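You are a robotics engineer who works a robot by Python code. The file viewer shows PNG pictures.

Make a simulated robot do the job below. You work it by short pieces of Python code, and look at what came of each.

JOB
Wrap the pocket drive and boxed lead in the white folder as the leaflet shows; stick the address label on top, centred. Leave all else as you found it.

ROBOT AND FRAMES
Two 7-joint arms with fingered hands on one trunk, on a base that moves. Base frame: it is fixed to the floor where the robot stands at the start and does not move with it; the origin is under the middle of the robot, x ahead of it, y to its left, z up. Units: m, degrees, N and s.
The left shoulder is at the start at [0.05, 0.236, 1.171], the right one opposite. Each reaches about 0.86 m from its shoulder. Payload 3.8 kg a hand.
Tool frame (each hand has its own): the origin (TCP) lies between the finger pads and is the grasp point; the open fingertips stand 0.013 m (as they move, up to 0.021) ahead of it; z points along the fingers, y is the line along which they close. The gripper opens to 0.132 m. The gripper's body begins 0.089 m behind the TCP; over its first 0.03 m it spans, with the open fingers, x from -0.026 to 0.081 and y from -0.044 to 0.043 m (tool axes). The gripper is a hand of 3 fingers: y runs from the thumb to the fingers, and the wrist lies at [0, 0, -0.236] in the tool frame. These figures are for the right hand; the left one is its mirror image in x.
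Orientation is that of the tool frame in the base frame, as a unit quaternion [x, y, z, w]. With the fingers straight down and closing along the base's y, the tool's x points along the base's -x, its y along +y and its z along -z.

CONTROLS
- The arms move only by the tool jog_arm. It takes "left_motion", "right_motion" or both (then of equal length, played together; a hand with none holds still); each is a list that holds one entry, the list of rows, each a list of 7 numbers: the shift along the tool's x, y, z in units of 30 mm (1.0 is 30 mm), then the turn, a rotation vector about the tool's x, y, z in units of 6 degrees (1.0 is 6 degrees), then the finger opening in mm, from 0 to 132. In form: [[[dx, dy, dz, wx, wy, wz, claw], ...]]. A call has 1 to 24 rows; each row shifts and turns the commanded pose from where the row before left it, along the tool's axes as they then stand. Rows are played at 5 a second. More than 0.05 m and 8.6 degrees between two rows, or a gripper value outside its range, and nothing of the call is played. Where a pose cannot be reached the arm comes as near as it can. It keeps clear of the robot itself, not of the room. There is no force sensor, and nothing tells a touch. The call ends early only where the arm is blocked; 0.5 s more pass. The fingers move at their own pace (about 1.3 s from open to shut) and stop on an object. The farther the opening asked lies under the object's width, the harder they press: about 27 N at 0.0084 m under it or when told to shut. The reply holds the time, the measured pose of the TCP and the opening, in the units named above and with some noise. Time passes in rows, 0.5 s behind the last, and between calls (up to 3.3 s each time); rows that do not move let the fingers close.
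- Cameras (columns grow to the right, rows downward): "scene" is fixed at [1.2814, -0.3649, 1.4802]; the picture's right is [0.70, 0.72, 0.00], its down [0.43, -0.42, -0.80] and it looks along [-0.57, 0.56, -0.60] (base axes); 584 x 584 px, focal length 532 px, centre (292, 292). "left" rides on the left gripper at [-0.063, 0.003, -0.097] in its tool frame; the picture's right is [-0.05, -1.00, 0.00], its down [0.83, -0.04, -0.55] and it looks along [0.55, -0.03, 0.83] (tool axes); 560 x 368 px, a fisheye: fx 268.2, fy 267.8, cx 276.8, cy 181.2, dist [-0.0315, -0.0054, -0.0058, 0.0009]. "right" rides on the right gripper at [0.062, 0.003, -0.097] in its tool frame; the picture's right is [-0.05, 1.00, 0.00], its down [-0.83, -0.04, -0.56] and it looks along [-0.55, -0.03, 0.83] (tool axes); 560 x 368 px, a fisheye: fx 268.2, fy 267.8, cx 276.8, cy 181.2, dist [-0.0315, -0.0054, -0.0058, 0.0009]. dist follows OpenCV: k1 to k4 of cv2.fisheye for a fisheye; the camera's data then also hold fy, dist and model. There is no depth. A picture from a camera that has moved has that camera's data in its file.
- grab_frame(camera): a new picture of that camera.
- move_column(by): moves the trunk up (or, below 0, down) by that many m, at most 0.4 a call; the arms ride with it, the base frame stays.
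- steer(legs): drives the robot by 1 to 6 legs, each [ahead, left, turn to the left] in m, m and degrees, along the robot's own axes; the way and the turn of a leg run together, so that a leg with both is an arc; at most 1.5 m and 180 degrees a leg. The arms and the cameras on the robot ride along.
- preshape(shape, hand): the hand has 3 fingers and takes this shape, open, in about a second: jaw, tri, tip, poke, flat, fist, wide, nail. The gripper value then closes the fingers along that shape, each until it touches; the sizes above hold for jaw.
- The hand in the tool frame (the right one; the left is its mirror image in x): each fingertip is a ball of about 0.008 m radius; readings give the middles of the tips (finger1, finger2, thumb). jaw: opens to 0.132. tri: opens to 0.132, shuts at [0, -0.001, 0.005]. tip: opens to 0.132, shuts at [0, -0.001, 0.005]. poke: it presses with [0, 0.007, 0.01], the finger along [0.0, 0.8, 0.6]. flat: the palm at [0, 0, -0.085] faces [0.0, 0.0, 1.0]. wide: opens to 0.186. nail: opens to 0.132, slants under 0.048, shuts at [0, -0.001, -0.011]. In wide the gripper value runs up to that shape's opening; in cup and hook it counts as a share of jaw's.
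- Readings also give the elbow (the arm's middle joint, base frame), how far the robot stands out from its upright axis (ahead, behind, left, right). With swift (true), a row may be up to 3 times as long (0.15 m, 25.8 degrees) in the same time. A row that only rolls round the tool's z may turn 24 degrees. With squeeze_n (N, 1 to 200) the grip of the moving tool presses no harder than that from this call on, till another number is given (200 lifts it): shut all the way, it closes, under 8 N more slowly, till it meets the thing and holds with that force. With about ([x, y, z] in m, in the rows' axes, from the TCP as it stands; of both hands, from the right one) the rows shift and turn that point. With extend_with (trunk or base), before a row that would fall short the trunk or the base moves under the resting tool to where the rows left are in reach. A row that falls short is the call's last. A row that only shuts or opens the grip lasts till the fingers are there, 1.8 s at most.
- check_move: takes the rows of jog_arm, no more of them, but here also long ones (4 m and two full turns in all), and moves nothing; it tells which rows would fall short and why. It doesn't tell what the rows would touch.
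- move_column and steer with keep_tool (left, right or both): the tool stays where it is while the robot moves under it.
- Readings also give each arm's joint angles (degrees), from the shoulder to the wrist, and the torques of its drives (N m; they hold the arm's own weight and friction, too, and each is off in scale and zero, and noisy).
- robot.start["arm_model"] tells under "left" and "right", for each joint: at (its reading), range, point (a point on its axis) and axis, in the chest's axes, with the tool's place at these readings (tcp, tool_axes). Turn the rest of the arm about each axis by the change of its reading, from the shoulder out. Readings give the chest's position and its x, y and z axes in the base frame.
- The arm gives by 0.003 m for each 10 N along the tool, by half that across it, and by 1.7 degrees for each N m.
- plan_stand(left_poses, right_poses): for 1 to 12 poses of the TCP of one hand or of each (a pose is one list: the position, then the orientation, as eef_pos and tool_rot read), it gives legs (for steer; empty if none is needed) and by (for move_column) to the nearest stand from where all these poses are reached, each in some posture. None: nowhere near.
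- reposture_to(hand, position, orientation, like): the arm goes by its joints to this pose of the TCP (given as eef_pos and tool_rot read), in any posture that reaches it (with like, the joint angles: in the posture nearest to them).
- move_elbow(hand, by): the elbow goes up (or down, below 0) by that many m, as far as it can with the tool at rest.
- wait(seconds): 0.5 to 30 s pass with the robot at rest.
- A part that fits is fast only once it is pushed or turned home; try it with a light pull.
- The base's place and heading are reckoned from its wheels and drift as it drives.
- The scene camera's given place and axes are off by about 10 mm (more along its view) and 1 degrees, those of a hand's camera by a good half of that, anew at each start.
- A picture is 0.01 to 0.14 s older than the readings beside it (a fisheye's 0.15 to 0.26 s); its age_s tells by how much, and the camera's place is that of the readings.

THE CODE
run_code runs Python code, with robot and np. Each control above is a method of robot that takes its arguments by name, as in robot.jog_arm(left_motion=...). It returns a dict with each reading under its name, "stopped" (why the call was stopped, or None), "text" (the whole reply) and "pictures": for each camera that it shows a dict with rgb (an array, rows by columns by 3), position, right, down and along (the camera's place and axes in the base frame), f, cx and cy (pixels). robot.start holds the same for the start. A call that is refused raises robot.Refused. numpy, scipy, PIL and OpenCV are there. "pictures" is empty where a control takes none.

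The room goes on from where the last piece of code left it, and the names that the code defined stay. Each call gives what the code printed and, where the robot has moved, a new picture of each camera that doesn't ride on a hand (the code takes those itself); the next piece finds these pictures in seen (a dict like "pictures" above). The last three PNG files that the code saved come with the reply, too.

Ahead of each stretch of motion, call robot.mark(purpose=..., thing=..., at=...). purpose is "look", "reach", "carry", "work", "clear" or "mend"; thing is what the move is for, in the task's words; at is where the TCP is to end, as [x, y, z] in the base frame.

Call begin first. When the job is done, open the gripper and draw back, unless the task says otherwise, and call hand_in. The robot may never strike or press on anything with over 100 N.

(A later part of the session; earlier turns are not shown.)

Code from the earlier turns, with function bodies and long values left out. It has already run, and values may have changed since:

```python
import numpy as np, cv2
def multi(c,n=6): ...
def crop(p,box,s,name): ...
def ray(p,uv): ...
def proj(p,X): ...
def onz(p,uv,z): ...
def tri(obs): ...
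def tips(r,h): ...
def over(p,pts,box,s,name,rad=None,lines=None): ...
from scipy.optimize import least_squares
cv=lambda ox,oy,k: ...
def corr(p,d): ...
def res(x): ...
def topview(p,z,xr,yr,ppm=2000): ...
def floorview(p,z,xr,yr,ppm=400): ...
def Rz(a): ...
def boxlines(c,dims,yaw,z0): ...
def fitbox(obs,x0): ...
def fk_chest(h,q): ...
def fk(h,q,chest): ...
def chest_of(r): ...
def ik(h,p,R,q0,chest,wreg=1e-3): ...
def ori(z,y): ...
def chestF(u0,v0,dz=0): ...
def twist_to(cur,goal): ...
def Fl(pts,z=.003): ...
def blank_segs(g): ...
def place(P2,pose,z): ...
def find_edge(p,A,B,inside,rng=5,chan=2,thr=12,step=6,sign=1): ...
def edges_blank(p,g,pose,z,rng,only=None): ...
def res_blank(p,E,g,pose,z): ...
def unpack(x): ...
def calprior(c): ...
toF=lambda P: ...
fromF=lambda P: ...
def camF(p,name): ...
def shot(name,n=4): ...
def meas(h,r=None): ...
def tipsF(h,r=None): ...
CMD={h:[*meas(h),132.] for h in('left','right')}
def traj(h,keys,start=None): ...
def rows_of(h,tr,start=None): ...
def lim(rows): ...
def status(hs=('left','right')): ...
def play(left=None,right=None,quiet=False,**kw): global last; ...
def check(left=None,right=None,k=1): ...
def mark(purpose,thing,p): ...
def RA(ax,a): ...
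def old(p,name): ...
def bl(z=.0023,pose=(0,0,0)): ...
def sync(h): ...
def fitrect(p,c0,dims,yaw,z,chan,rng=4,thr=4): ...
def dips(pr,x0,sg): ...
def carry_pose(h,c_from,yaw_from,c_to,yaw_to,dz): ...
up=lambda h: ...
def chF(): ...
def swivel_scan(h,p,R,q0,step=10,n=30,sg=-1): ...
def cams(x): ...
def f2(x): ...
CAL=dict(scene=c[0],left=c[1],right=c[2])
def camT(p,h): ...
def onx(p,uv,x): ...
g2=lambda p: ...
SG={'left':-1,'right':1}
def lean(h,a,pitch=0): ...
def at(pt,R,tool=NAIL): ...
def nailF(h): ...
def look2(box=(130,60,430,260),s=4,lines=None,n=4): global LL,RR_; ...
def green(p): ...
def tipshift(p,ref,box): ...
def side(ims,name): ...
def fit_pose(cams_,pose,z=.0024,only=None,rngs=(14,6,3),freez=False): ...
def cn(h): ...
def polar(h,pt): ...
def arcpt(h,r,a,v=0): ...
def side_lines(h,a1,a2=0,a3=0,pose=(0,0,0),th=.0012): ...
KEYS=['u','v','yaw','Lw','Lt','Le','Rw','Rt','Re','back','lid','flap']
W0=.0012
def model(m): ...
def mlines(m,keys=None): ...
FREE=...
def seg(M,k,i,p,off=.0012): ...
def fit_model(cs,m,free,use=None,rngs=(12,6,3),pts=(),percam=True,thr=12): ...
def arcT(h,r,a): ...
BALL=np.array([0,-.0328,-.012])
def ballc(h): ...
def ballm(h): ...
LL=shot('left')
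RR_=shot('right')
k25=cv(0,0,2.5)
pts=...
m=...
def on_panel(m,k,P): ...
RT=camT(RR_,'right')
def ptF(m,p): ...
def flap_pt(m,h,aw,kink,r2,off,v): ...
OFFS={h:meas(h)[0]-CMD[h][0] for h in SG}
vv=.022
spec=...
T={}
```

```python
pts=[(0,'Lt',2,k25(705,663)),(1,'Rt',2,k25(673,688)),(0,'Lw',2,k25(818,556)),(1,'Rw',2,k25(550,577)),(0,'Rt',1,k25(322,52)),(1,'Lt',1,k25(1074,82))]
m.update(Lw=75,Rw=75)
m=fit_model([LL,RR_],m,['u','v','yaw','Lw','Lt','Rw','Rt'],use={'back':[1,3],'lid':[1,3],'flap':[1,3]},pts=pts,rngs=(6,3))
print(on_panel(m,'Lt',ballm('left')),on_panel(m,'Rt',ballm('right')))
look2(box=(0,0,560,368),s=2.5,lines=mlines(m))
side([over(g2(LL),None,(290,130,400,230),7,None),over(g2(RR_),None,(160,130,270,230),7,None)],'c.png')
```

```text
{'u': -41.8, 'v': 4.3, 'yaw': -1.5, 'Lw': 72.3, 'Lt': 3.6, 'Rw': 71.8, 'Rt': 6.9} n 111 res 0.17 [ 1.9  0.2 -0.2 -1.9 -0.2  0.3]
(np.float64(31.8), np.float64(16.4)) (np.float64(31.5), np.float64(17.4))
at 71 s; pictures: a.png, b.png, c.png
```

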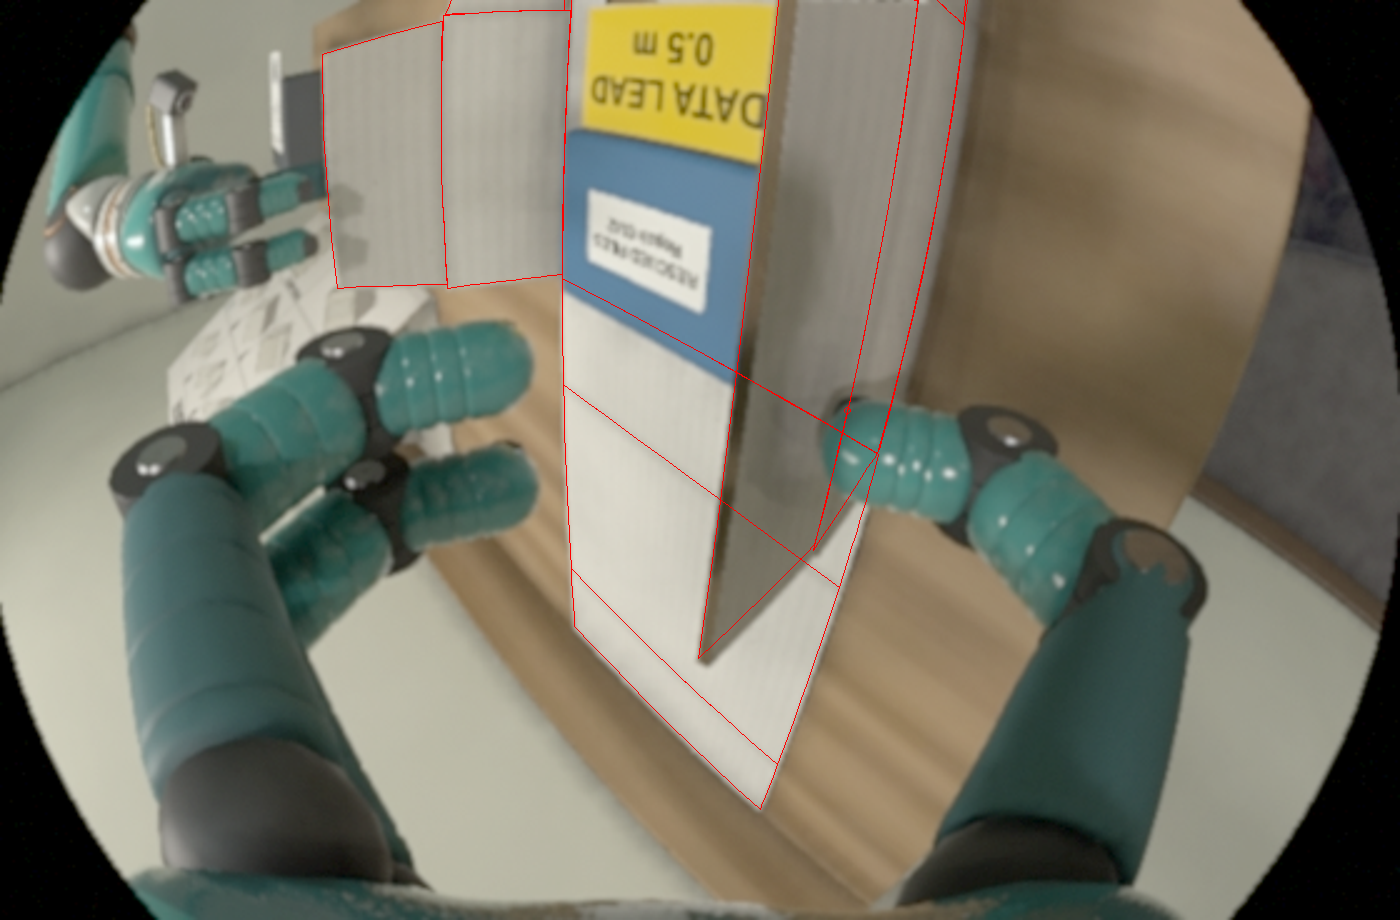

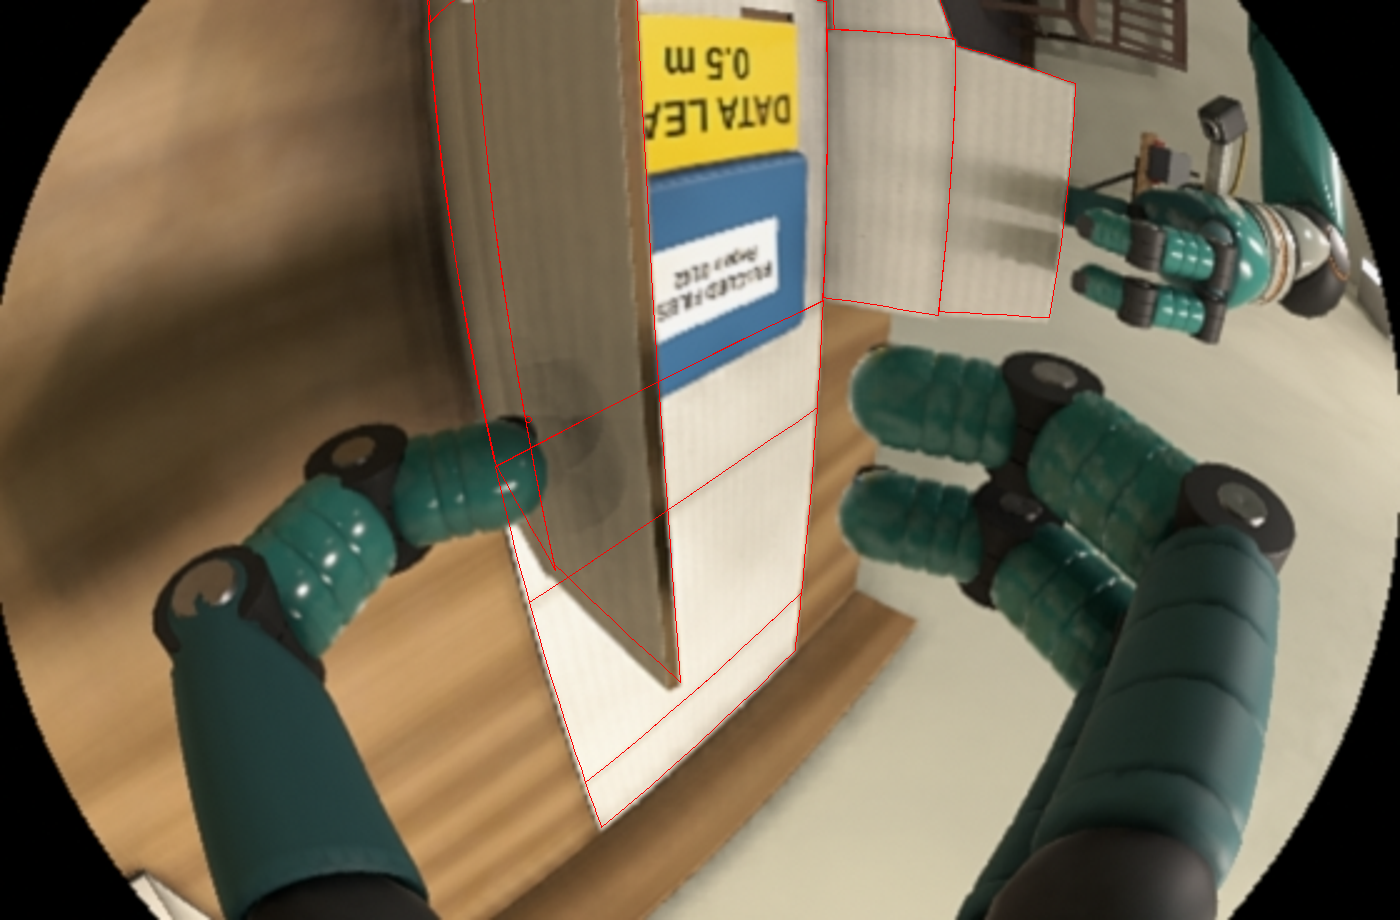

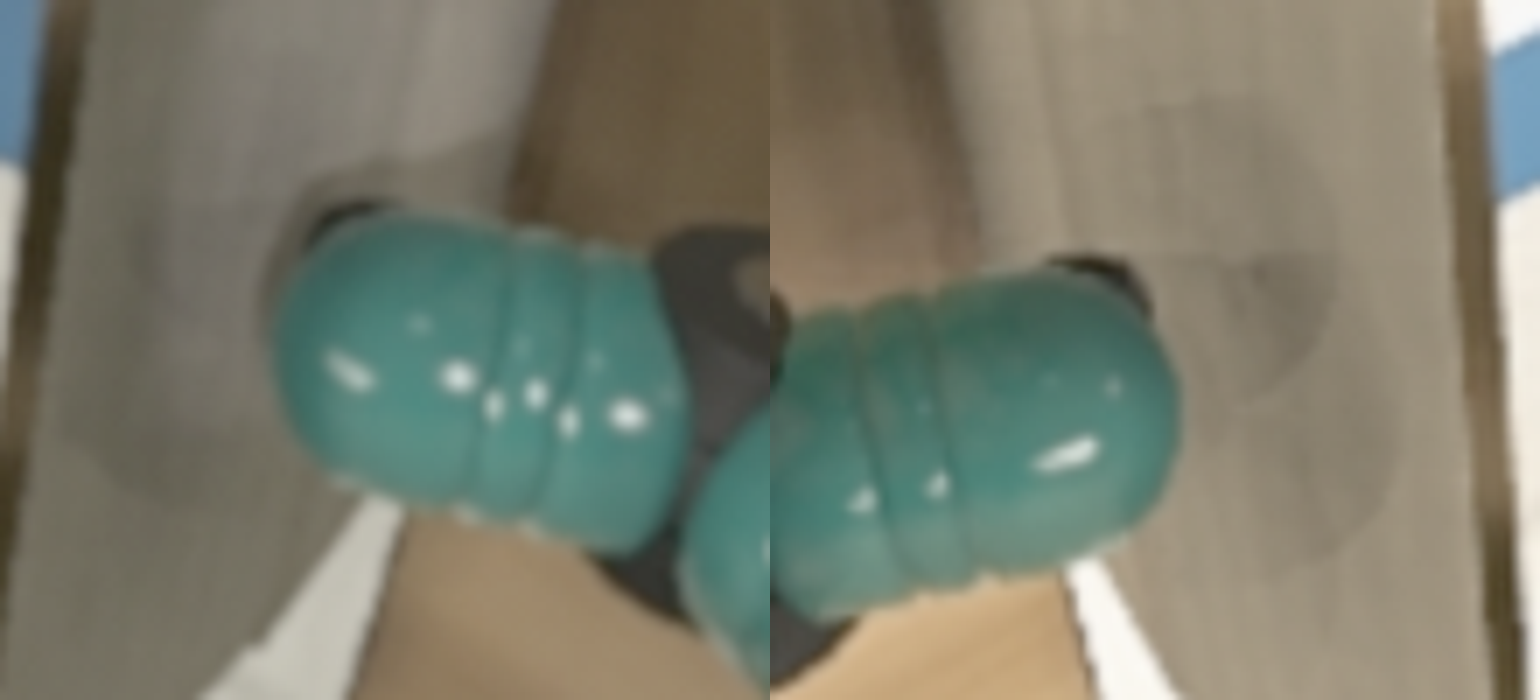

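```python
DIP=np.array([0,-.0517,-.0195]); NTIP=np.array([0,-.0285,-.0035])
def push_pose(m,h,aw,kink,r2,l,v):
    k='L' if h=='left' else 'R'; mm=dict(m); mm[k+'w']=aw; mm[k+'t']=kink; R=lean(h,l)
    for off in np.arange(.008,.03,.0001):
        p=at(flap_pt(m,h,aw,kink,r2,off,v),R,BALL); ok=True
        for P,rad in((BALL,8),(NTIP,.8),(DIP,9.3)):
            a,d=on_panel(mm,k+'t',p+R@P)
            if a<0: a,d=on_panel(mm,k+'w',p+R@P)
            if d<rad+1.3: ok=False
        if ok: break
    inner=p+R@np.array([0,.0516,-.0222]); tip=p+R@np.array([0,.030,-.011])
    print(h,aw,round(off*1000,1),'inner dip to centre',round(SG[h]*(inner[0]-m['u'])*1000-9,1),'inner tip',on_panel(mm,k+'t',tip))
    return p,R
OFFS={h:meas(h)[0]-CMD[h][0] for h in SG}
T={}; vv=.012
for h in SG:
    kk=7 if h=='left' else 10
    T[h]=traj(h,[(i,*push_pose(m,h,aw,kk*f,r2,l,vv),None) for i,aw,f,r2,l in((3,86,.7,.031,51),(6,104,1,.028,56),(9,120,1,.021,60),(13,134,.8,.015,63))])
    T[h]=[(p-OFFS[h]*.5,R,c) for p,R,c in T[h]]
check(T['left'],T['right'])
```

```text
left 86 11.4 inner dip to centre 57.2 inner tip (np.float64(79.8), np.float64(-28.1))
left 104 11.3 inner dip to centre 34.8 inner tip (np.float64(89.0), np.float64(-3.8))
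left 120 10.0 inner dip to centre 19.7 inner tip (np.float64(83.4), np.float64(16.7))
left 134 10.6 inner dip to centre 12.5 inner tip (np.float64(73.4), np.float64(33.8))
right 86 11.5 inner dip to centre 56.8 inner tip (np.float64(81.2), np.float64(-26.2))
right 104 11.2 inner dip to centre 33.8 inner tip (np.float64(89.7), np.float64(-0.7))
right 120 9.7 inner dip to centre 19.0 inner tip (np.float64(83.0), np.float64(19.6))
right 134 11.3 inner dip to centre 12.8 inner tip (np.float64(72.3), np.float64(36.9))
left 13 (np.float64(10.6), np.float64(1.8))
right 13 (np.float64(11.1), np.float64(1.8))
every row is in reach
left fingertips at the last pose, as now bent (base frame): [[0.447, 0.071, 0.92], [0.444, 0.095, 0.921], [0.416, 0.079, 0.865]]
right fingertips at the last pose, as now bent (base frame): [[0.488, 0.074, 0.92], [0.485, 0.098, 0.92], [0.516, 0.089, 0.864]]
at 71 s; pictures: scene
```

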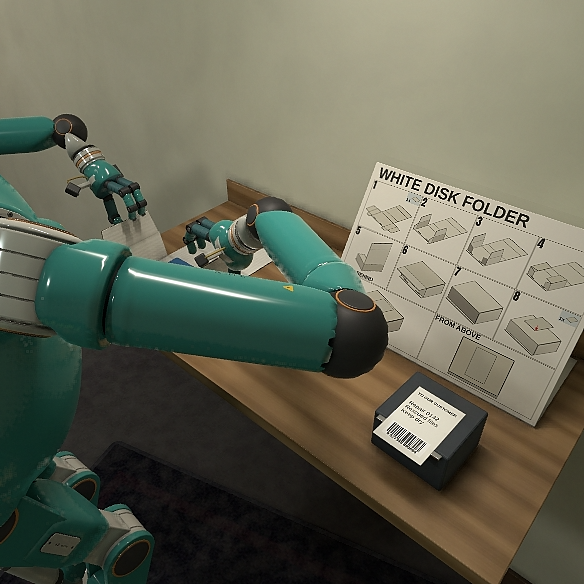

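```python
mark('work','side walls of the folder',T['right'][-1][0])
ok=play(T['left'],T['right'])
m.update(Lw=133,Rw=133,Lt=6,Rt=8)
La=shot('left'); Ra=shot('right')
side([over(g2(La),None,(0,0,560,368),1.4,None,lines=mlines(m)),over(Ra,None,(0,0,560,368),1.4,None,lines=mlines(m))],'c.png')
if ok:
    T={h:traj(h,[(i,*push_pose(m,h,aw,kk,r2,l,v),None) for i,aw,kk,r2,l,v in((4,112,5,.022,59,.010),(7,94,3,.026,54,.002),(11,76,0,.026,50,-.01))]) for h in SG}
    mark('clear','side walls of the folder',T['right'][-1][0])
    play(T['left'],T['right'])
    m.update(Lw=88,Rw=88,Lt=3,Rt=6)
    look2(box=(0,0,560,368),s=2.5,lines=mlines(m))
```

```text
["left joints allow a turn about the tool's z of: [110.0, -270.0]", "right joints allow a turn about the tool's z of: [260.0, -120.0]"]
t 73.6 chest [   9. -385.  358.]
left TCP [-67.   18.7  86.9] err [-0.3  1.4  1.8] [ 0.2  0.3 -0.3] gap 0.0443 q [36.7, 58.4, -32.0, 110.9, 111.4, -52.0, -61.1] elb [-474. -203.  194.]
    tips [[-61.4, 6.8, 119.4], [-62.3, 31.0, 119.4], [-93.1, 19.2, 63.9]] tq [6.21, 11.66, 4.5, 2.26, 0.24, 0.25, -0.09]
right TCP [-14.9  15.   84.7] err [ 1.4  0.1 -0.5] [-0.2 -0.2 -0.2] gap 0.0483 q [56.6, 50.8, -55.8, 109.8, 103.4, -36.9, -47.9] elb [ 450. -143.  211.]
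    tips [[-19.7, 3.7, 117.4], [-20.0, 27.3, 116.4], [10.1, 15.6, 61.8]] tq [8.45, 5.2, 3.86, 3.07, 0.26, 0.52, -0.13]
left 112 10.9 inner dip to centre 30.2 inner tip (np.float64(84.6), np.float64(5.5))
left 94 11.6 inner dip to centre 50.5 inner tip (np.float64(80.4), np.float64(-19.7))
left 76 10.6 inner dip to centre 72.4 inner tip (np.float64(62.1), np.float64(-40.8))
right 112 10.9 inner dip to centre 30.8 inner tip (np.float64(84.6), np.float64(5.5))
right 94 11.6 inner dip to centre 50.6 inner tip (np.float64(80.4), np.float64(-19.7))
right 76 10.6 inner dip to centre 71.8 inner tip (np.float64(62.1), np.float64(-40.8))
["left joints allow a turn about the tool's z of: [120.0, -270.0]", "right joints allow a turn about the tool's z of: [260.0, -130.0]"]
t 76.0 chest [   9. -385.  358.]
left TCP [-138.9    0.    99.2] err [0.4 2.3 0.5] [-0.2 -0.3  0.1] gap 0.044 q [35.5, 72.7, -29.1, 117.6, 111.7, -56.1, -55.8] elb [-520. -226.  263.]
    tips [[-126.3, -11.6, 129.7], [-127.4, 12.6, 129.9], [-167.8, 0.1, 82.0]] tq [6.23, 14.35, 5.85, 0.9, 0.38, 0.29, -0.12]
right TCP [55.1 -9.7 99.6] err [-0.1 -0.6  0.9] [-0.2  0.1 -0.4] gap 0.0448 q [61.2, 64.8, -57.4, 120.7, 99.9, -42.9, -36.8] elb [ 495. -156.  274.]
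    tips [[43.3, -20.9, 130.4], [43.3, 2.7, 129.5], [84.6, -9.2, 82.8]] tq [8.53, 6.54, 4.29, 2.04, 0.28, 0.53, -0.13]
at 76 s; pictures: scene, c.png, a.png, b.png
```

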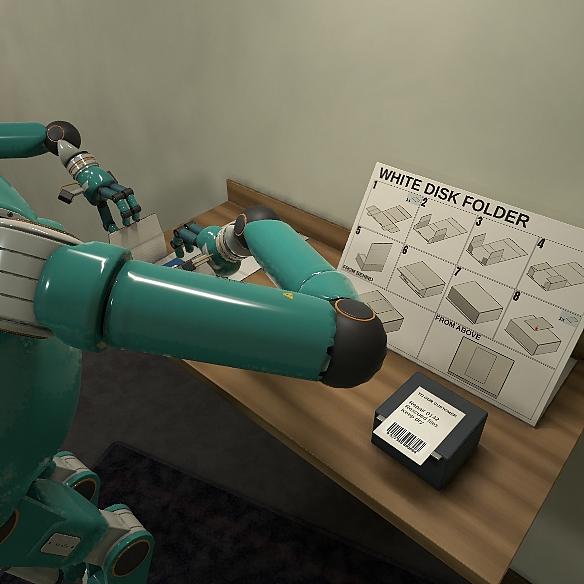

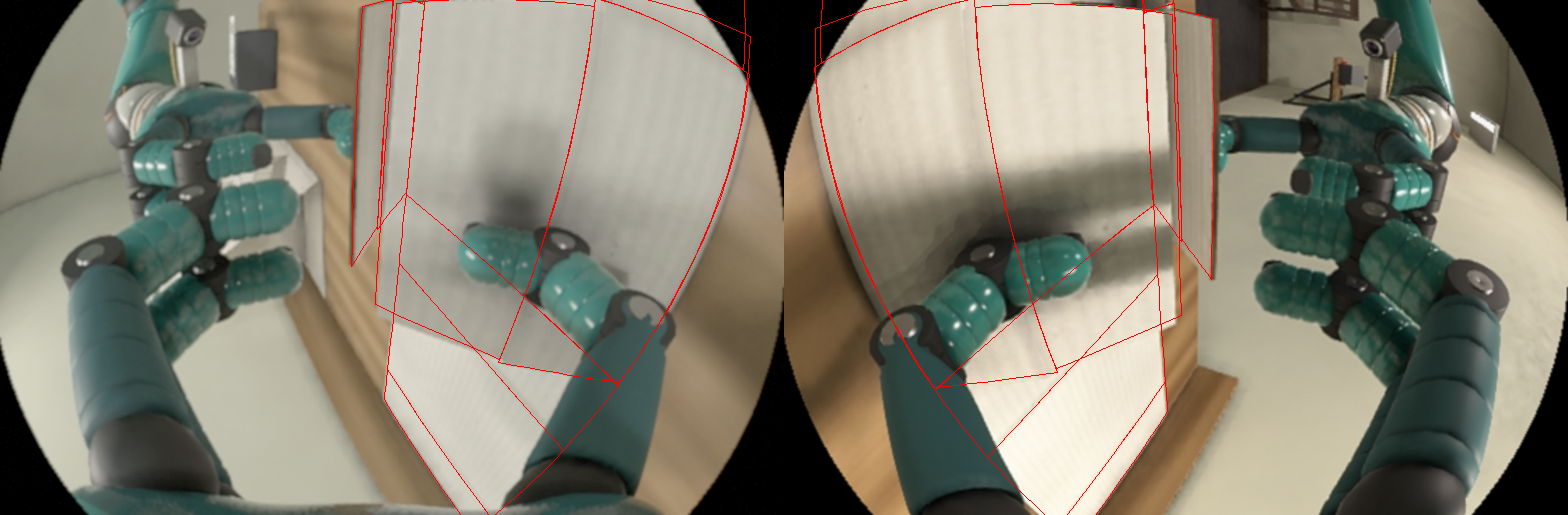

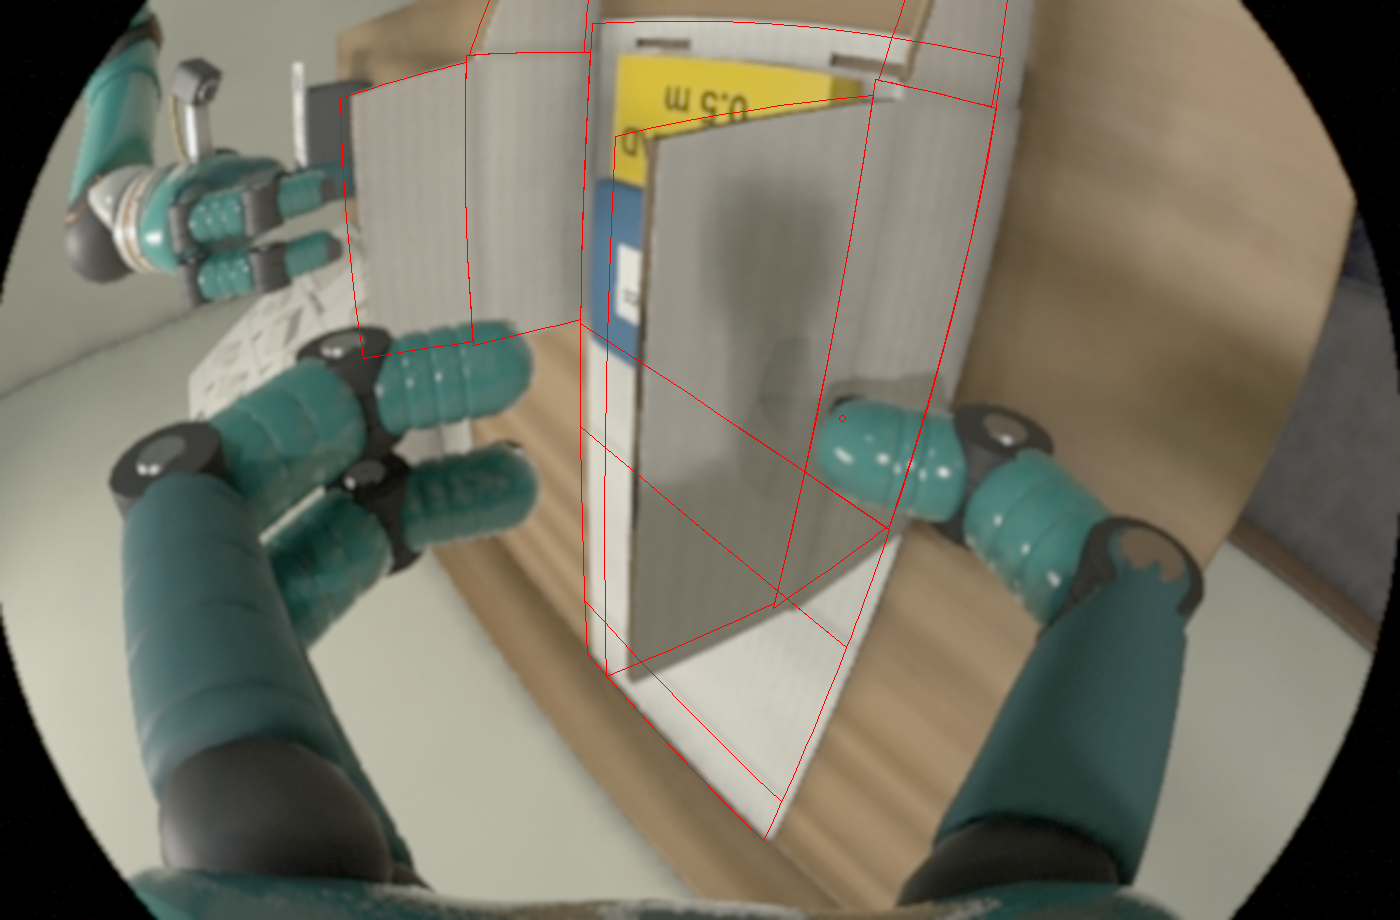

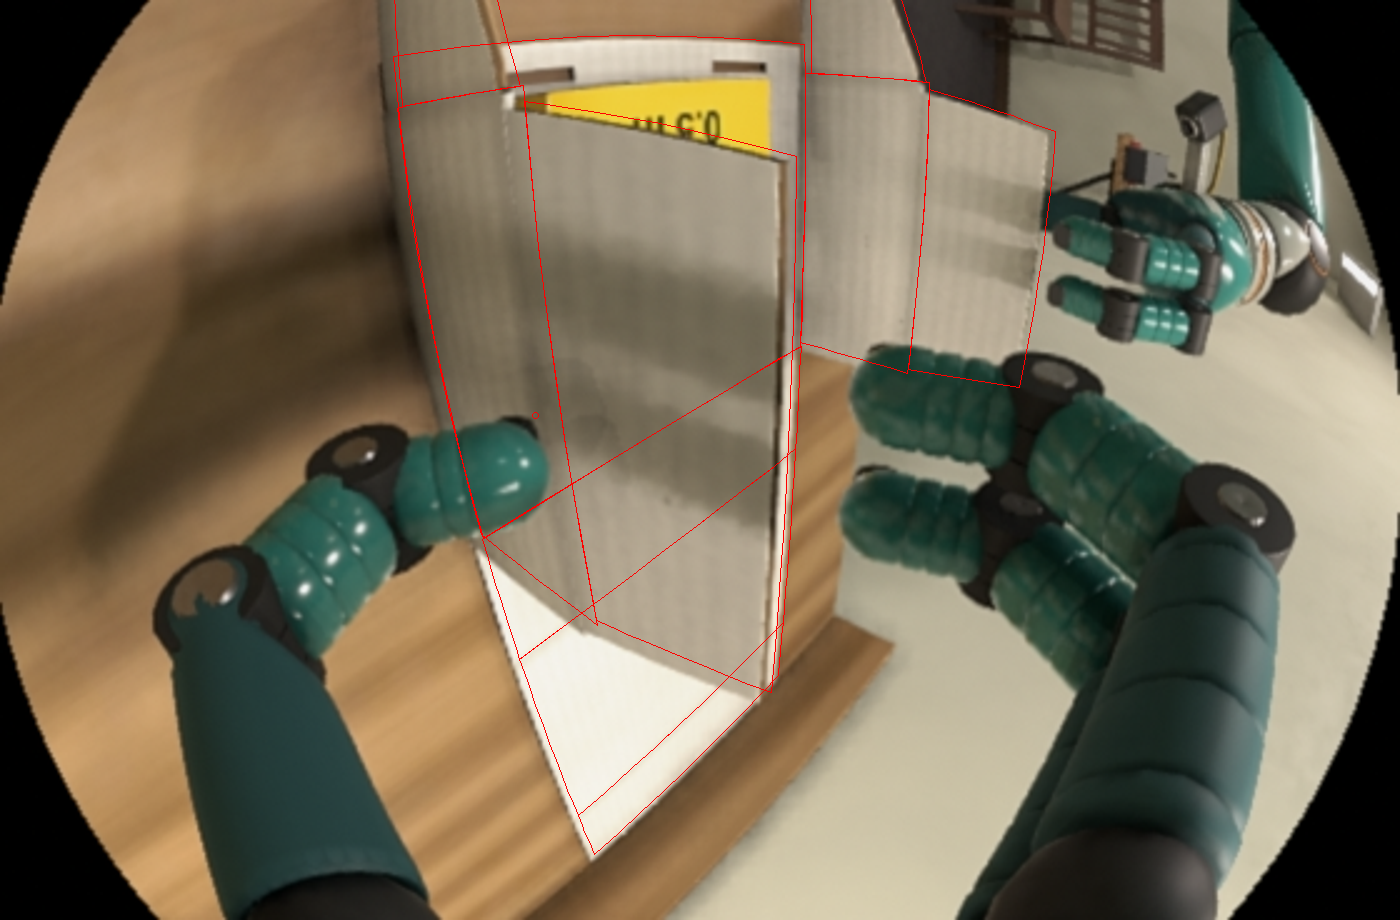

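```python
W0=.0024; TH=.0029
def side_lines(h,a1,a2=0,a3=0,pose=(0,0,0),th=None):
    s=SG[h]; e1=np.array([s*np.cos(np.radians(a1)),0,np.sin(np.radians(a1))]); n1=np.array([-s*e1[2],0,s*e1[0]]); e2=np.array([s*np.cos(np.radians(a1+a2)),0,np.sin(np.radians(a1+a2))])
    H=np.array([s*.0967,0,W0]); V=np.array([0,1.,0]); K=H+.0592*e1
    wall=[H-.0672*V,H+.069*V,K+.069*V,K-.0672*V,H-.0672*V]
    top=[K-.0641*V,K+.0552*e2-.0551*V,K+.0552*e2+.0578*V,K+.067*V]
    e3=-V*np.cos(np.radians(a3))+n1*np.sin(np.radians(a3)); E=H-.0672*V
    ear=[E+.0033*e1,E+.0033*e1+.04*e3,E+.0457*e1+.04*e3,E+.058*e1]
    Q=Rz(pose[2]); return [np.array(l)@Q.T+[pose[0],pose[1],0] for l in(wall,top,ear)]
_m0=dict.fromkeys(KEYS,0.); NS={k:np.sign(np.cross(P[1]-P[0],P[2]-P[1])[2]) for k,P in model(_m0).items()}
def nrm(M,k): P=M[k]; n=np.cross(P[1]-P[0],P[2]-P[1]); return NS[k]*n/np.linalg.norm(n)   # inner face normal
def seg(M,k,i,p,off=None):
    P=M[k]; n=nrm(M,k); c=P.mean(0); o=np.zeros(3) if n@(p['position']-c)>0 else -TH*n
    A,B=P[i]+o,P[(i+1)%4]+o; d=(B-A)/np.linalg.norm(B-A); ins=c+o-A; ins-=d*(ins@d)
    return A,B,ins/np.linalg.norm(ins)
def vlines(m,p,keys=None):
    M=model(m); return [np.array([seg(M,k,i%4,p)[0] for i in range(5)]) for k in M if keys is None or k in keys]
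def show(m,cs,s=2.5,keys=None,box=None):
    for p,nm in zip(cs,'abc'):
        over(g2(p),None,(box if box and p.get('model') else (0,0,560,368)) if p.get('model') else (80,170,330,370),s if p.get('model') else 5,nm+'.png',lines=vlines(m,p,keys))
def fit_model(cs,m,free,use=None,rngs=(12,6,3),pts=(),thr=12,sd=.0007):
    m=dict(m); use=FREE if use is None else use; nc=len(cs)
    sc=np.array([.001 if k in('u','v') else .3 for k in free]+[.001]*(3*nc)); x=np.r_[[m[k] for k in free],np.zeros(3*nc)]; x00=x.copy()
    def un(x):
        mm=dict(m); mm.update(zip(free,x)); e=x[len(free):].reshape(nc,3)
        return mm,[dict(p,position=p['position']+d) for p,d in zip(cs,e)]
    for rng in rngs:
        mm,cc=un(x); M=model(mm)
        Es=[[(k,i,find_edge(p,*seg(M,k,i,p),rng,thr=thr)) for k in use for i in use[k]] if rng else [] for p in cc]
        def ff(x):
            mm,cc=un(x); M=model(mm); o=[]
            for p,E in zip(cc,Es):
                for k,i,e in E:
                    if e:
                        A,B,_=seg(M,k,i,p); fs=np.array([q[0] for q in e])[:,None]
                        o.append(np.sum((proj(p,A+(B-A)*fs)-np.array([q[1] for q in e]))*np.array([q[2] for q in e]),1))
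            for ci,k,i,uv in pts: o.append(2*(proj(cc[ci],seg(M,k,i,cs[ci])[0])[0]-uv))
            o.append(x[len(free):]/sd); o.append((x-x00)[:len(free)]/sc[:len(free)]/100)
            return np.concatenate(o)
        so=least_squares(ff,x,loss='soft_l1',f_scale=.7,x_scale=sc,max_nfev=30); x=so.x
    mm,_=un(x); print({k:round(float(mm[k])*(1000 if k in('u','v') else 1),1) for k in free},'n',len(so.fun),'res',round(float(np.median(np.abs(so.fun))),2),np.round(x[len(free):]*1000,1))
    return mm
pts=[(0,'Lt',2,k25(637,682)),(0,'Lt',1,k25(660,141)),(0,'Lw',3,k25(903,86)),(1,'Rt',2,k25(758,697)),(1,'Rt',1,k25(778,161)),(1,'Rw',2,k25(586,633)),(1,'Rw',3,k25(503,93)),(0,'Rt',1,k25(352,96)),(1,'Lt',1,k25(1047,131)),(0,'Lw',0,k25(1020,110))]
m=fit_model([LL,RR_],m,['u','v','yaw','Lw','Lt','Rw','Rt'],use={'back':[1,3],'lid':[1,3],'flap':[1,3],'base':[0]},pts=pts,rngs=(5,3))
show(m,[LL,RR_])
def chain(pts,rads,n=4):
    return [np.r_[np.array(a)+(np.array(b)-a)*f,ra+(rb-ra)*f] for a,b,ra,rb in zip(pts[:-1],pts[1:],rads[:-1],rads[1:]) for f in np.arange(n)/n]
def hand_spheres(h):
    S=chain([(0,-33,-12),(0,-51.7,-19.5),(0,-60,-53),(0,-28,-98)],[8,9.5,11,11])
    for x in(12,-12): S+=chain([(x,30,-11),(x,51.6,-22),(x,62.7,-55),(x,28,-98)],[7.5,8.5,10,10])
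    S+=[np.array([0,y,z,28.]) for y in(-18,0,18) for z in(-117,-140)]+[np.array([0,0,z,33.]) for z in(-165,-195)]+[np.array([0,0,-236,40.])]
    S+=[np.array([66,3,-104,20.]),np.array([45,3,-125,10.])]
    S=np.array(S)/1000
    if h=='left': S[:,0]*=-1
    return S
HS={h:hand_spheres(h) for h in SG}
def dist_panel(M,k,X):
    n=nrm(M,k); P=M[k]-n*TH/2; d=(X-P[0])@n; Xp=X-d[:,None]*n; inside=np.ones(len(X),bool); de=np.full(len(X),9.); c=P.mean(0)
    for i in range(4):
        A,B=P[i],P[(i+1)%4]; e=B-A; t=np.clip((Xp-A)@e/(e@e),0,1); de=np.minimum(de,np.linalg.norm(Xp-A-t[:,None]*e,axis=1))
        q=np.cross(n,e); q*=np.sign(q@(c-A)); inside&=(Xp-A)@q>=0
    return np.hypot(np.maximum(np.abs(d)-TH/2,0),np.where(inside,0,de))-np.where(inside,np.maximum(TH/2-np.abs(d),0),0)
def clear(m,h,p,R,keys=None,S=None):
    S=HS[h] if S is None else S; X=p+S[:,:3]@R.T; M=model(m); o={}
    for k in keys or M:
        d=dist_panel(M,k,X)-S[:,3]; o[k]=(round(float(d.min())*1000,1),int(d.argmin()))
    o['desk']=(round(float((X[:,2]-S[:,3]).min())*1000,1),int((X[:,2]-S[:,3]).argmin()))
    return o
def handhand(a,b):
    A=a[0]+HS['left'][:,:3]@a[1].T; B=b[0]+HS['right'][:,:3]@b[1].T
    return round(float((np.linalg.norm(A[:,None]-B[None],axis=2)-HS['left'][:,3:]-HS['right'][:,3]).min())*1000,1)
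```

```text
{'u': -42.2, 'v': 4.2, 'yaw': -1.6, 'Lw': 90.2, 'Lt': -0.7, 'Rw': 89.7, 'Rt': 5.6} n 165 res 0.21 [ 2.9  0.9  4.4 -2.9 -0.9  3. ]
at 76 s; pictures: a.png, b.png
```

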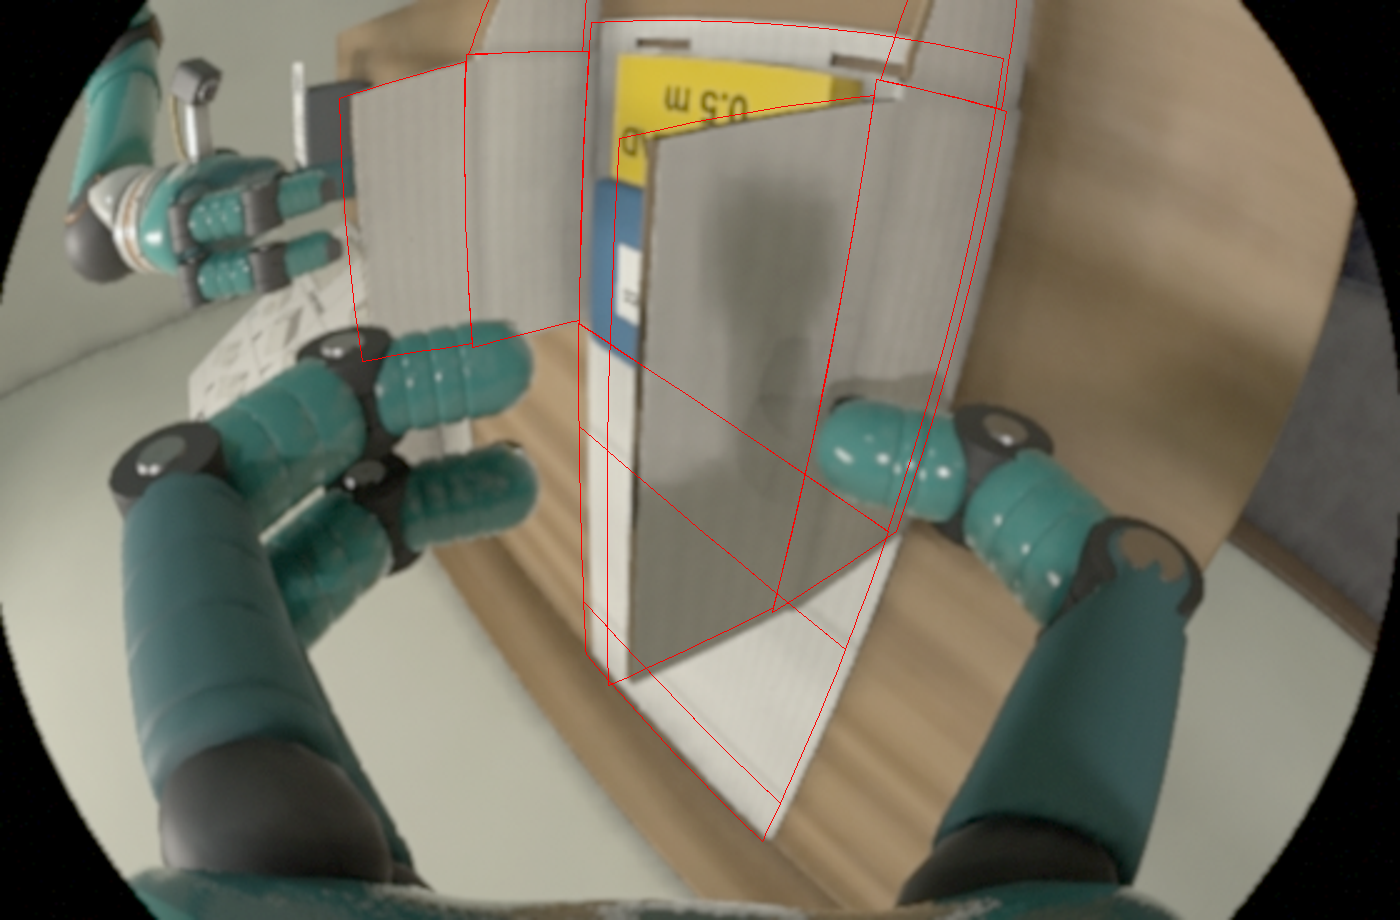

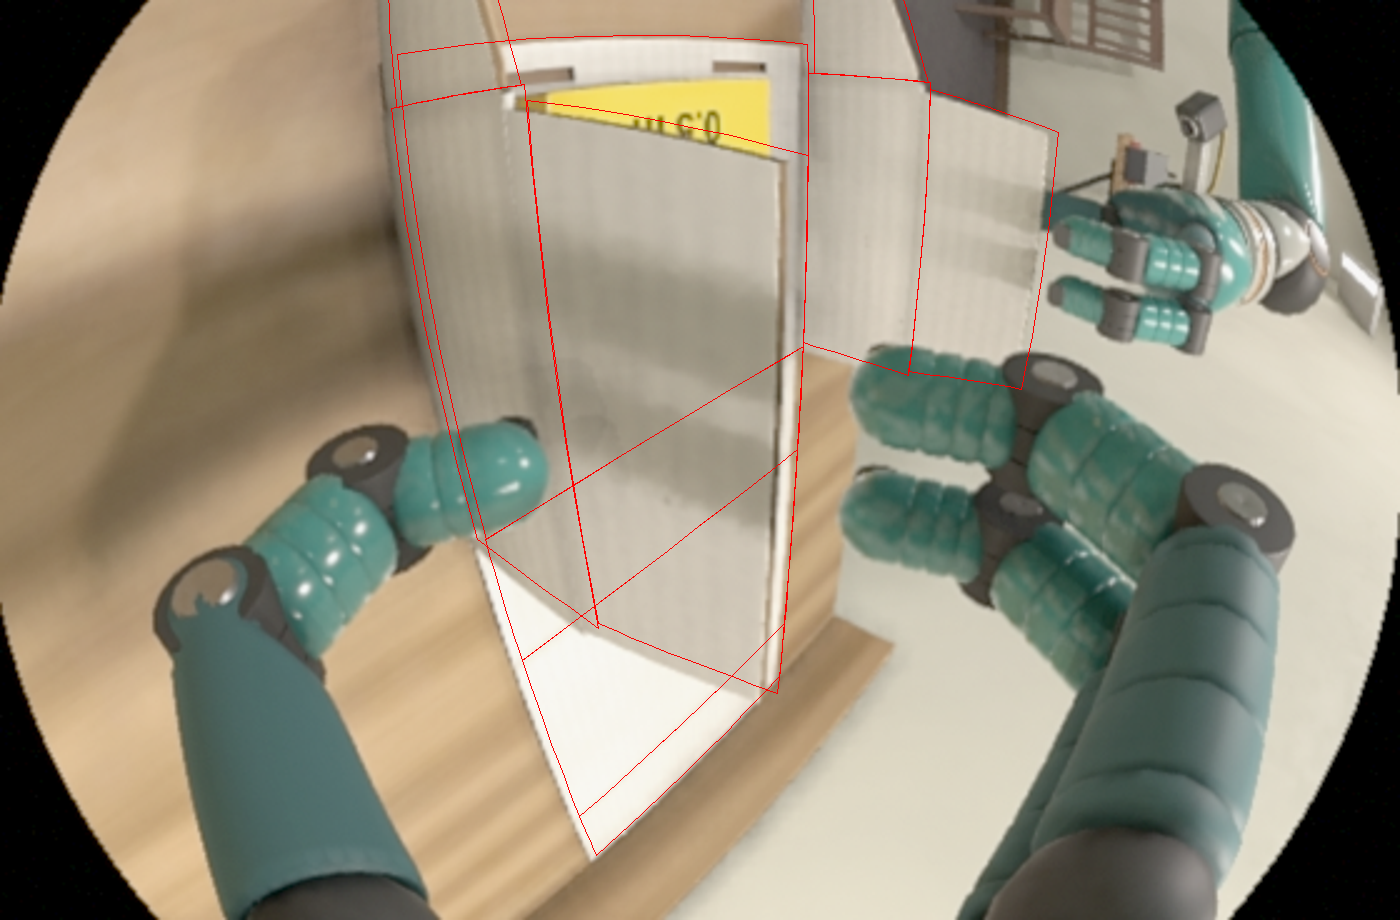

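```python
def seg(M,k,i,p,off=None):
    P=M[k]; n=nrm(M,k); c=P.mean(0); o=(TH/2 if n@(p['position']-c)>0 else -TH/2)*n
    A,B=P[i]+o,P[(i+1)%4]+o; d=(B-A)/np.linalg.norm(B-A); ins=c+o-A; ins-=d*(ins@d)
    return A,B,ins/np.linalg.norm(ins)
for W0 in (.001,-.0007,-.002):
    mm=fit_model([LL,RR_],m,['u','v','yaw','Lw','Lt','Rw','Rt'],use={'back':[1,3],'lid':[1,3],'flap':[1,3],'base':[0]},pts=pts,rngs=(5,3))
W0=-.0007
m=fit_model([LL,RR_],m,['u','v','yaw','Lw','Lt','Rw','Rt'],use={'back':[1,3],'lid':[1,3],'flap':[1,3],'base':[0]},pts=pts,rngs=(5,3))
show(m,[LL,RR_])
```

```text
{'u': -42.3, 'v': 4.3, 'yaw': -1.6, 'Lw': 89.7, 'Lt': -0.2, 'Rw': 89.1, 'Rt': 6.3} n 166 res 0.19 [ 3.7  0.9  3.2 -3.7 -0.9  1.7]
{'u': -42.3, 'v': 4.3, 'yaw': -1.6, 'Lw': 89.7, 'Lt': -0.2, 'Rw': 89.1, 'Rt': 6.3} n 166 res 0.18 [ 3.6  0.9  1.5 -3.6 -0.9  0.1]
{'u': -42.3, 'v': 4.3, 'yaw': -1.6, 'Lw': 89.7, 'Lt': -0.2, 'Rw': 89.1, 'Rt': 6.3} n 166 res 0.18 [ 3.6  0.9  0.3 -3.6 -0.9 -1.1]
{'u': -42.3, 'v': 4.3, 'yaw': -1.6, 'Lw': 89.7, 'Lt': -0.2, 'Rw': 89.1, 'Rt': 6.3} n 166 res 0.18 [ 3.6  0.9  1.5 -3.6 -0.9  0.1]
at 76 s; pictures: a.png, b.png
```

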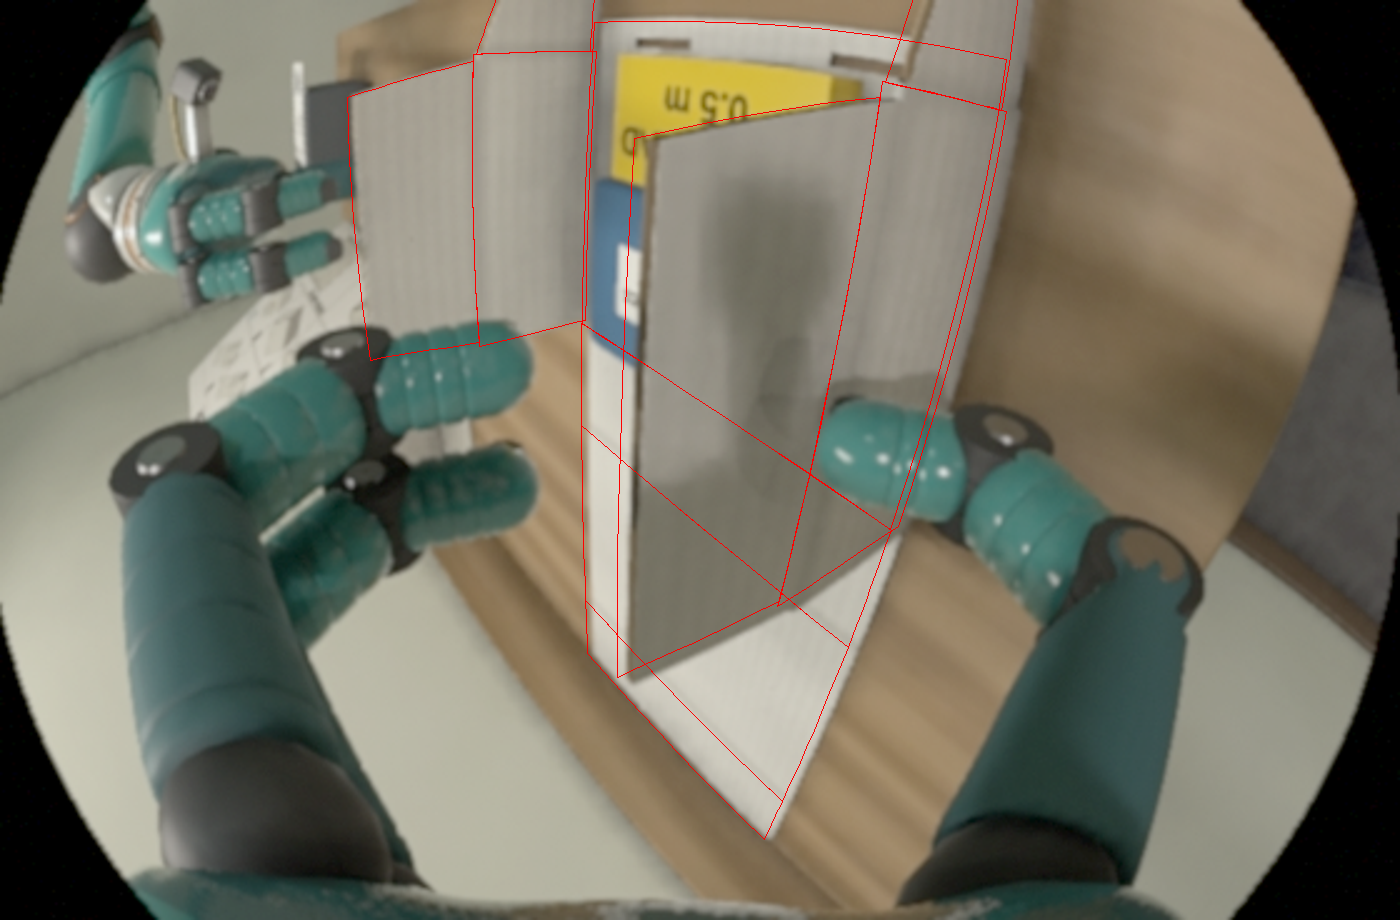

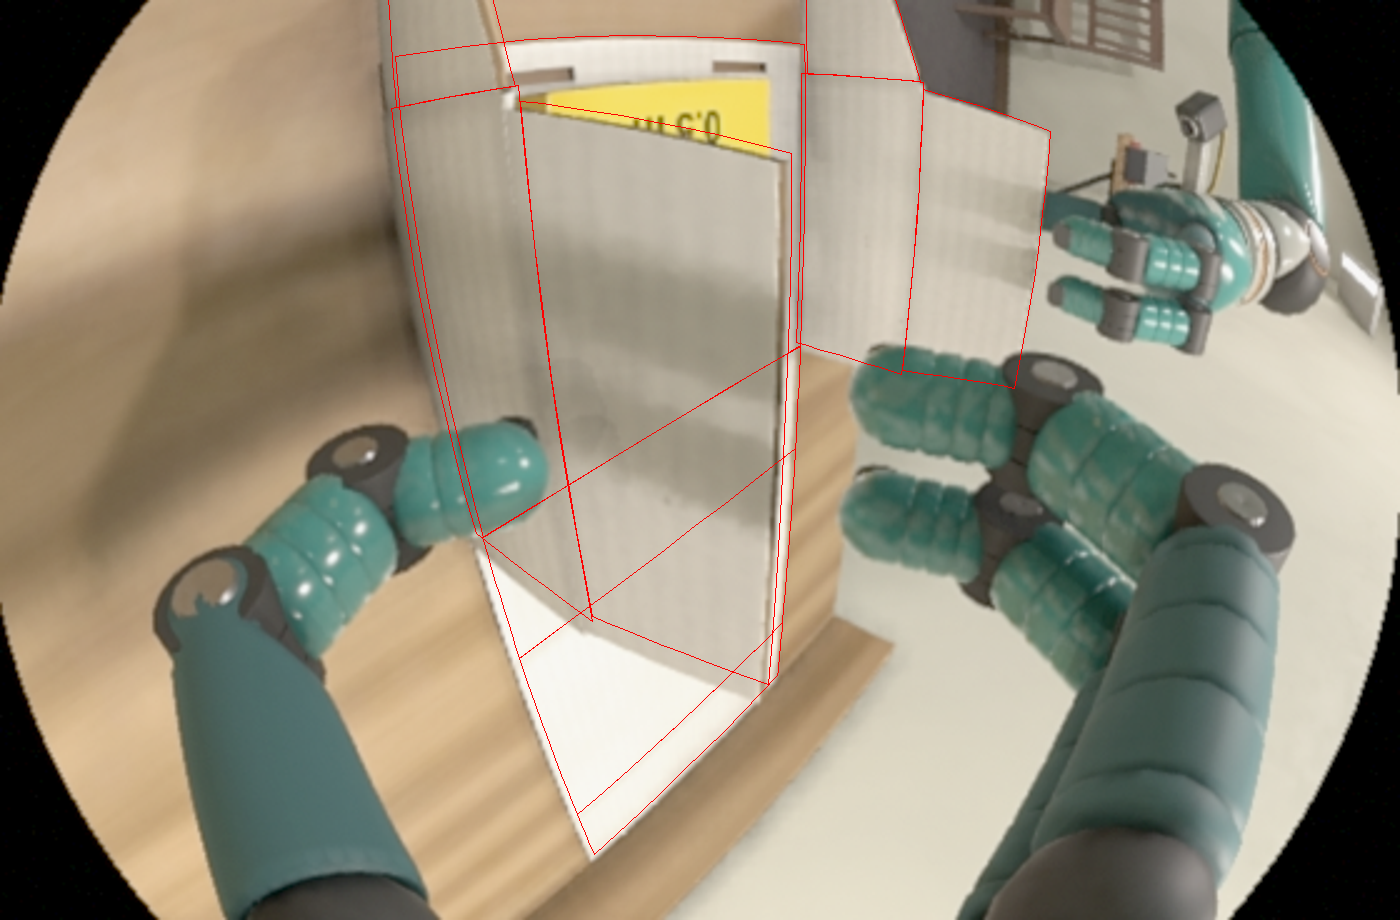

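```python
W0=-.0012
for h in SG:
    RT=camT(LL if h=='left' else RR_,h); Rc_=np.stack([RT['right'],RT['down'],RT['along']],1)
    CAL[h]=CAL[h].copy(); CAL[h][:3]+=Rc_.T@np.array([0,.0007,.0025])
LL=shot('left'); RR_=shot('right')
m=fit_model([LL,RR_],m,['u','v','yaw','Lw','Lt','Rw','Rt'],use={'back':[1,3],'lid':[1,3],'flap':[1,3],'base':[0]},pts=pts,rngs=(5,3))
def dist_panel(M,k,X):
    n=nrm(M,k); P=M[k]; d=(X-P[0])@n; Xp=X-d[:,None]*n; inside=np.ones(len(X),bool); de=np.full(len(X),9.); c=P.mean(0)
    for i in range(4):
        A,B=P[i],P[(i+1)%4]; e=B-A; t=np.clip((Xp-A)@e/(e@e),0,1); de=np.minimum(de,np.linalg.norm(Xp-A-t[:,None]*e,axis=1))
        q=np.cross(n,e); q*=np.sign(q@(c-A)); inside&=(Xp-A)@q>=0
    return np.hypot(np.maximum(np.abs(d)-TH/2,0),np.where(inside,0,de))-np.where(inside,np.maximum(TH/2-np.abs(d),0),0)
def hor(h,l,yaw,pitch=0): return Rz(m['yaw']-SG[h]*yaw)@lean(h,l,pitch)
def ear_pose(m,h,ae,r,w,l,yaw,extra=0,verbose=True):
    k='L' if h=='left' else 'R'; mm=dict(m); mm[k+'e']=ae; s=SG[h]; a=np.radians(ae); R=hor(h,l,yaw); M=model(mm)
    for off in np.arange(.009,.03,.0002):
        f=lambda o:at(ptF(m,[s*(.0967-r*np.sin(a)+o*np.cos(a)),-.0672-r*np.cos(a)-o*np.sin(a),w]),R,BALL)
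        p=f(off); X=p+HS[h][:,:3]@R.T
        if (dist_panel(M,k+'e',X)-HS[h][:,3]).min()>=0: break
    p=f(off+extra)
    if verbose: print(h,ae,'off',round(off*1000,1),clear(mm,h,p,R,[k+'e',k+'w',k+'t','base']))
    return p,R
EAR=[(0,.030,50,0,.008),(25,.029,50,4,0),(50,.029,50,14,0),(75,.030,50,27,0),(100,.031,52,41,0),(120,.032,53,51,0),(133,.033,54,57,0)]
P={h:[ear_pose(m,h,ae,r,.024,l,y,ex) for ae,r,l,y,ex in EAR] for h in SG}
print([handhand(a,b) for a,b in zip(P['left'],P['right'])])
T={}
for h in SG:
    p0=CMD[h][0]; pa,Ra_=P[h][0]
    T[h]=traj(h,[(5,[pa[0]+SG[h]*.022,-.06,.075],hor(h,50,0),None),(9,pa,Ra_,None)]+[(i,p,R,None) for i,(p,R) in zip((12,14,16,19,21,24),P[h][1:])])
    k='L' if h=='left' else 'R'
    print([min(v[0] for v in clear(m,h,p,R,[k+'e',k+'w',k+'t']).values()) for p,R,_ in T[h][:10]])
check(T['left'],T['right'])
```

```text
{'u': -42.3, 'v': 4.3, 'yaw': -1.6, 'Lw': 89.7, 'Lt': -0.2, 'Rw': 89.1, 'Rt': 6.3} n 166 res 0.19 [ 1.3  0.9  2.1 -1.3 -0.9  0.6]
left 0 off 9.6 {'Le': (8.1, 0), 'Lw': (24.2, 24), 'Lt': (22.4, 33), 'base': (25.5, 0), 'desk': (4.8, 4)}
left 25 off 9.6 {'Le': (0.1, 0), 'Lw': (22.3, 1), 'Lt': (22.9, 34), 'base': (16.6, 3), 'desk': (4.8, 4)}
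left 50 off 9.6 {'Le': (0.2, 0), 'Lw': (20.0, 2), 'Lt': (21.8, 34), 'base': (11.9, 4), 'desk': (4.8, 4)}
left 75 off 9.4 {'Le': (0.0, 0), 'Lw': (17.1, 4), 'Lt': (18.5, 35), 'base': (8.2, 4), 'desk': (4.8, 4)}
left 100 off 9.4 {'Le': (0.0, 0), 'Lw': (13.7, 5), 'Lt': (14.1, 35), 'base': (4.0, 4), 'desk': (4.2, 4)}
left 120 off 9.4 {'Le': (0.1, 0), 'Lw': (9.3, 5), 'Lt': (9.3, 35), 'base': (3.7, 4), 'desk': (3.9, 4)}
left 133 off 9.4 {'Le': (0.1, 0), 'Lw': (6.3, 6), 'Lt': (5.8, 35), 'base': (3.4, 4), 'desk': (3.6, 4)}
right 0 off 9.8 {'Re': (8.1, 0), 'Rw': (24.5, 24), 'Rt': (22.3, 31), 'base': (25.6, 0), 'desk': (4.8, 4)}
right 25 off 9.8 {'Re': (0.1, 0), 'Rw': (22.4, 1), 'Rt': (22.9, 34), 'base': (16.7, 3), 'desk': (4.8, 4)}
right 50 off 9.8 {'Re': (0.2, 0), 'Rw': (20.2, 2), 'Rt': (20.3, 34), 'base': (12.0, 4), 'desk': (4.8, 4)}
right 75 off 9.6 {'Re': (0.1, 0), 'Rw': (17.3, 4), 'Rt': (17.2, 34), 'base': (8.3, 4), 'desk': (4.8, 4)}
right 100 off 9.4 {'Re': (0.1, 0), 'Rw': (13.8, 5), 'Rt': (12.4, 35), 'base': (4.0, 4), 'desk': (4.2, 4)}
right 120 off 9.4 {'Re': (0.2, 0), 'Rw': (9.5, 5), 'Rt': (7.2, 35), 'base': (3.7, 4), 'desk': (3.9, 4)}
right 133 off 9.2 {'Re': (0.0, 0), 'Rw': (6.2, 6), 'Rt': (3.9, 35), 'base': (3.4, 4), 'desk': (3.6, 4)}
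[118.6, 74.8, 48.2, 29.4, 29.8, 39.0, 39.9]
[8.0, 3.2, -2.7, -7.0, -7.6, 0.1, 9.7, 8.9, 4.8, 1.3]
[6.6, 2.5, -3.0, -8.0, -8.8, -5.1, 6.3, 8.9, 4.8, 1.2]
left 24 (np.float64(15.9), np.float64(6.6))
right 24 (np.float64(17.0), np.float64(6.6))
every row is in reach
left fingertips at the last pose, as now bent (base frame): [[0.435, 0.044, 0.878], [0.413, 0.054, 0.878], [0.407, 0.016, 0.827]]
right fingertips at the last pose, as now bent (base frame): [[0.504, 0.05, 0.877], [0.523, 0.065, 0.877], [0.537, 0.028, 0.826]]
at 76 s; pictures: scene
```

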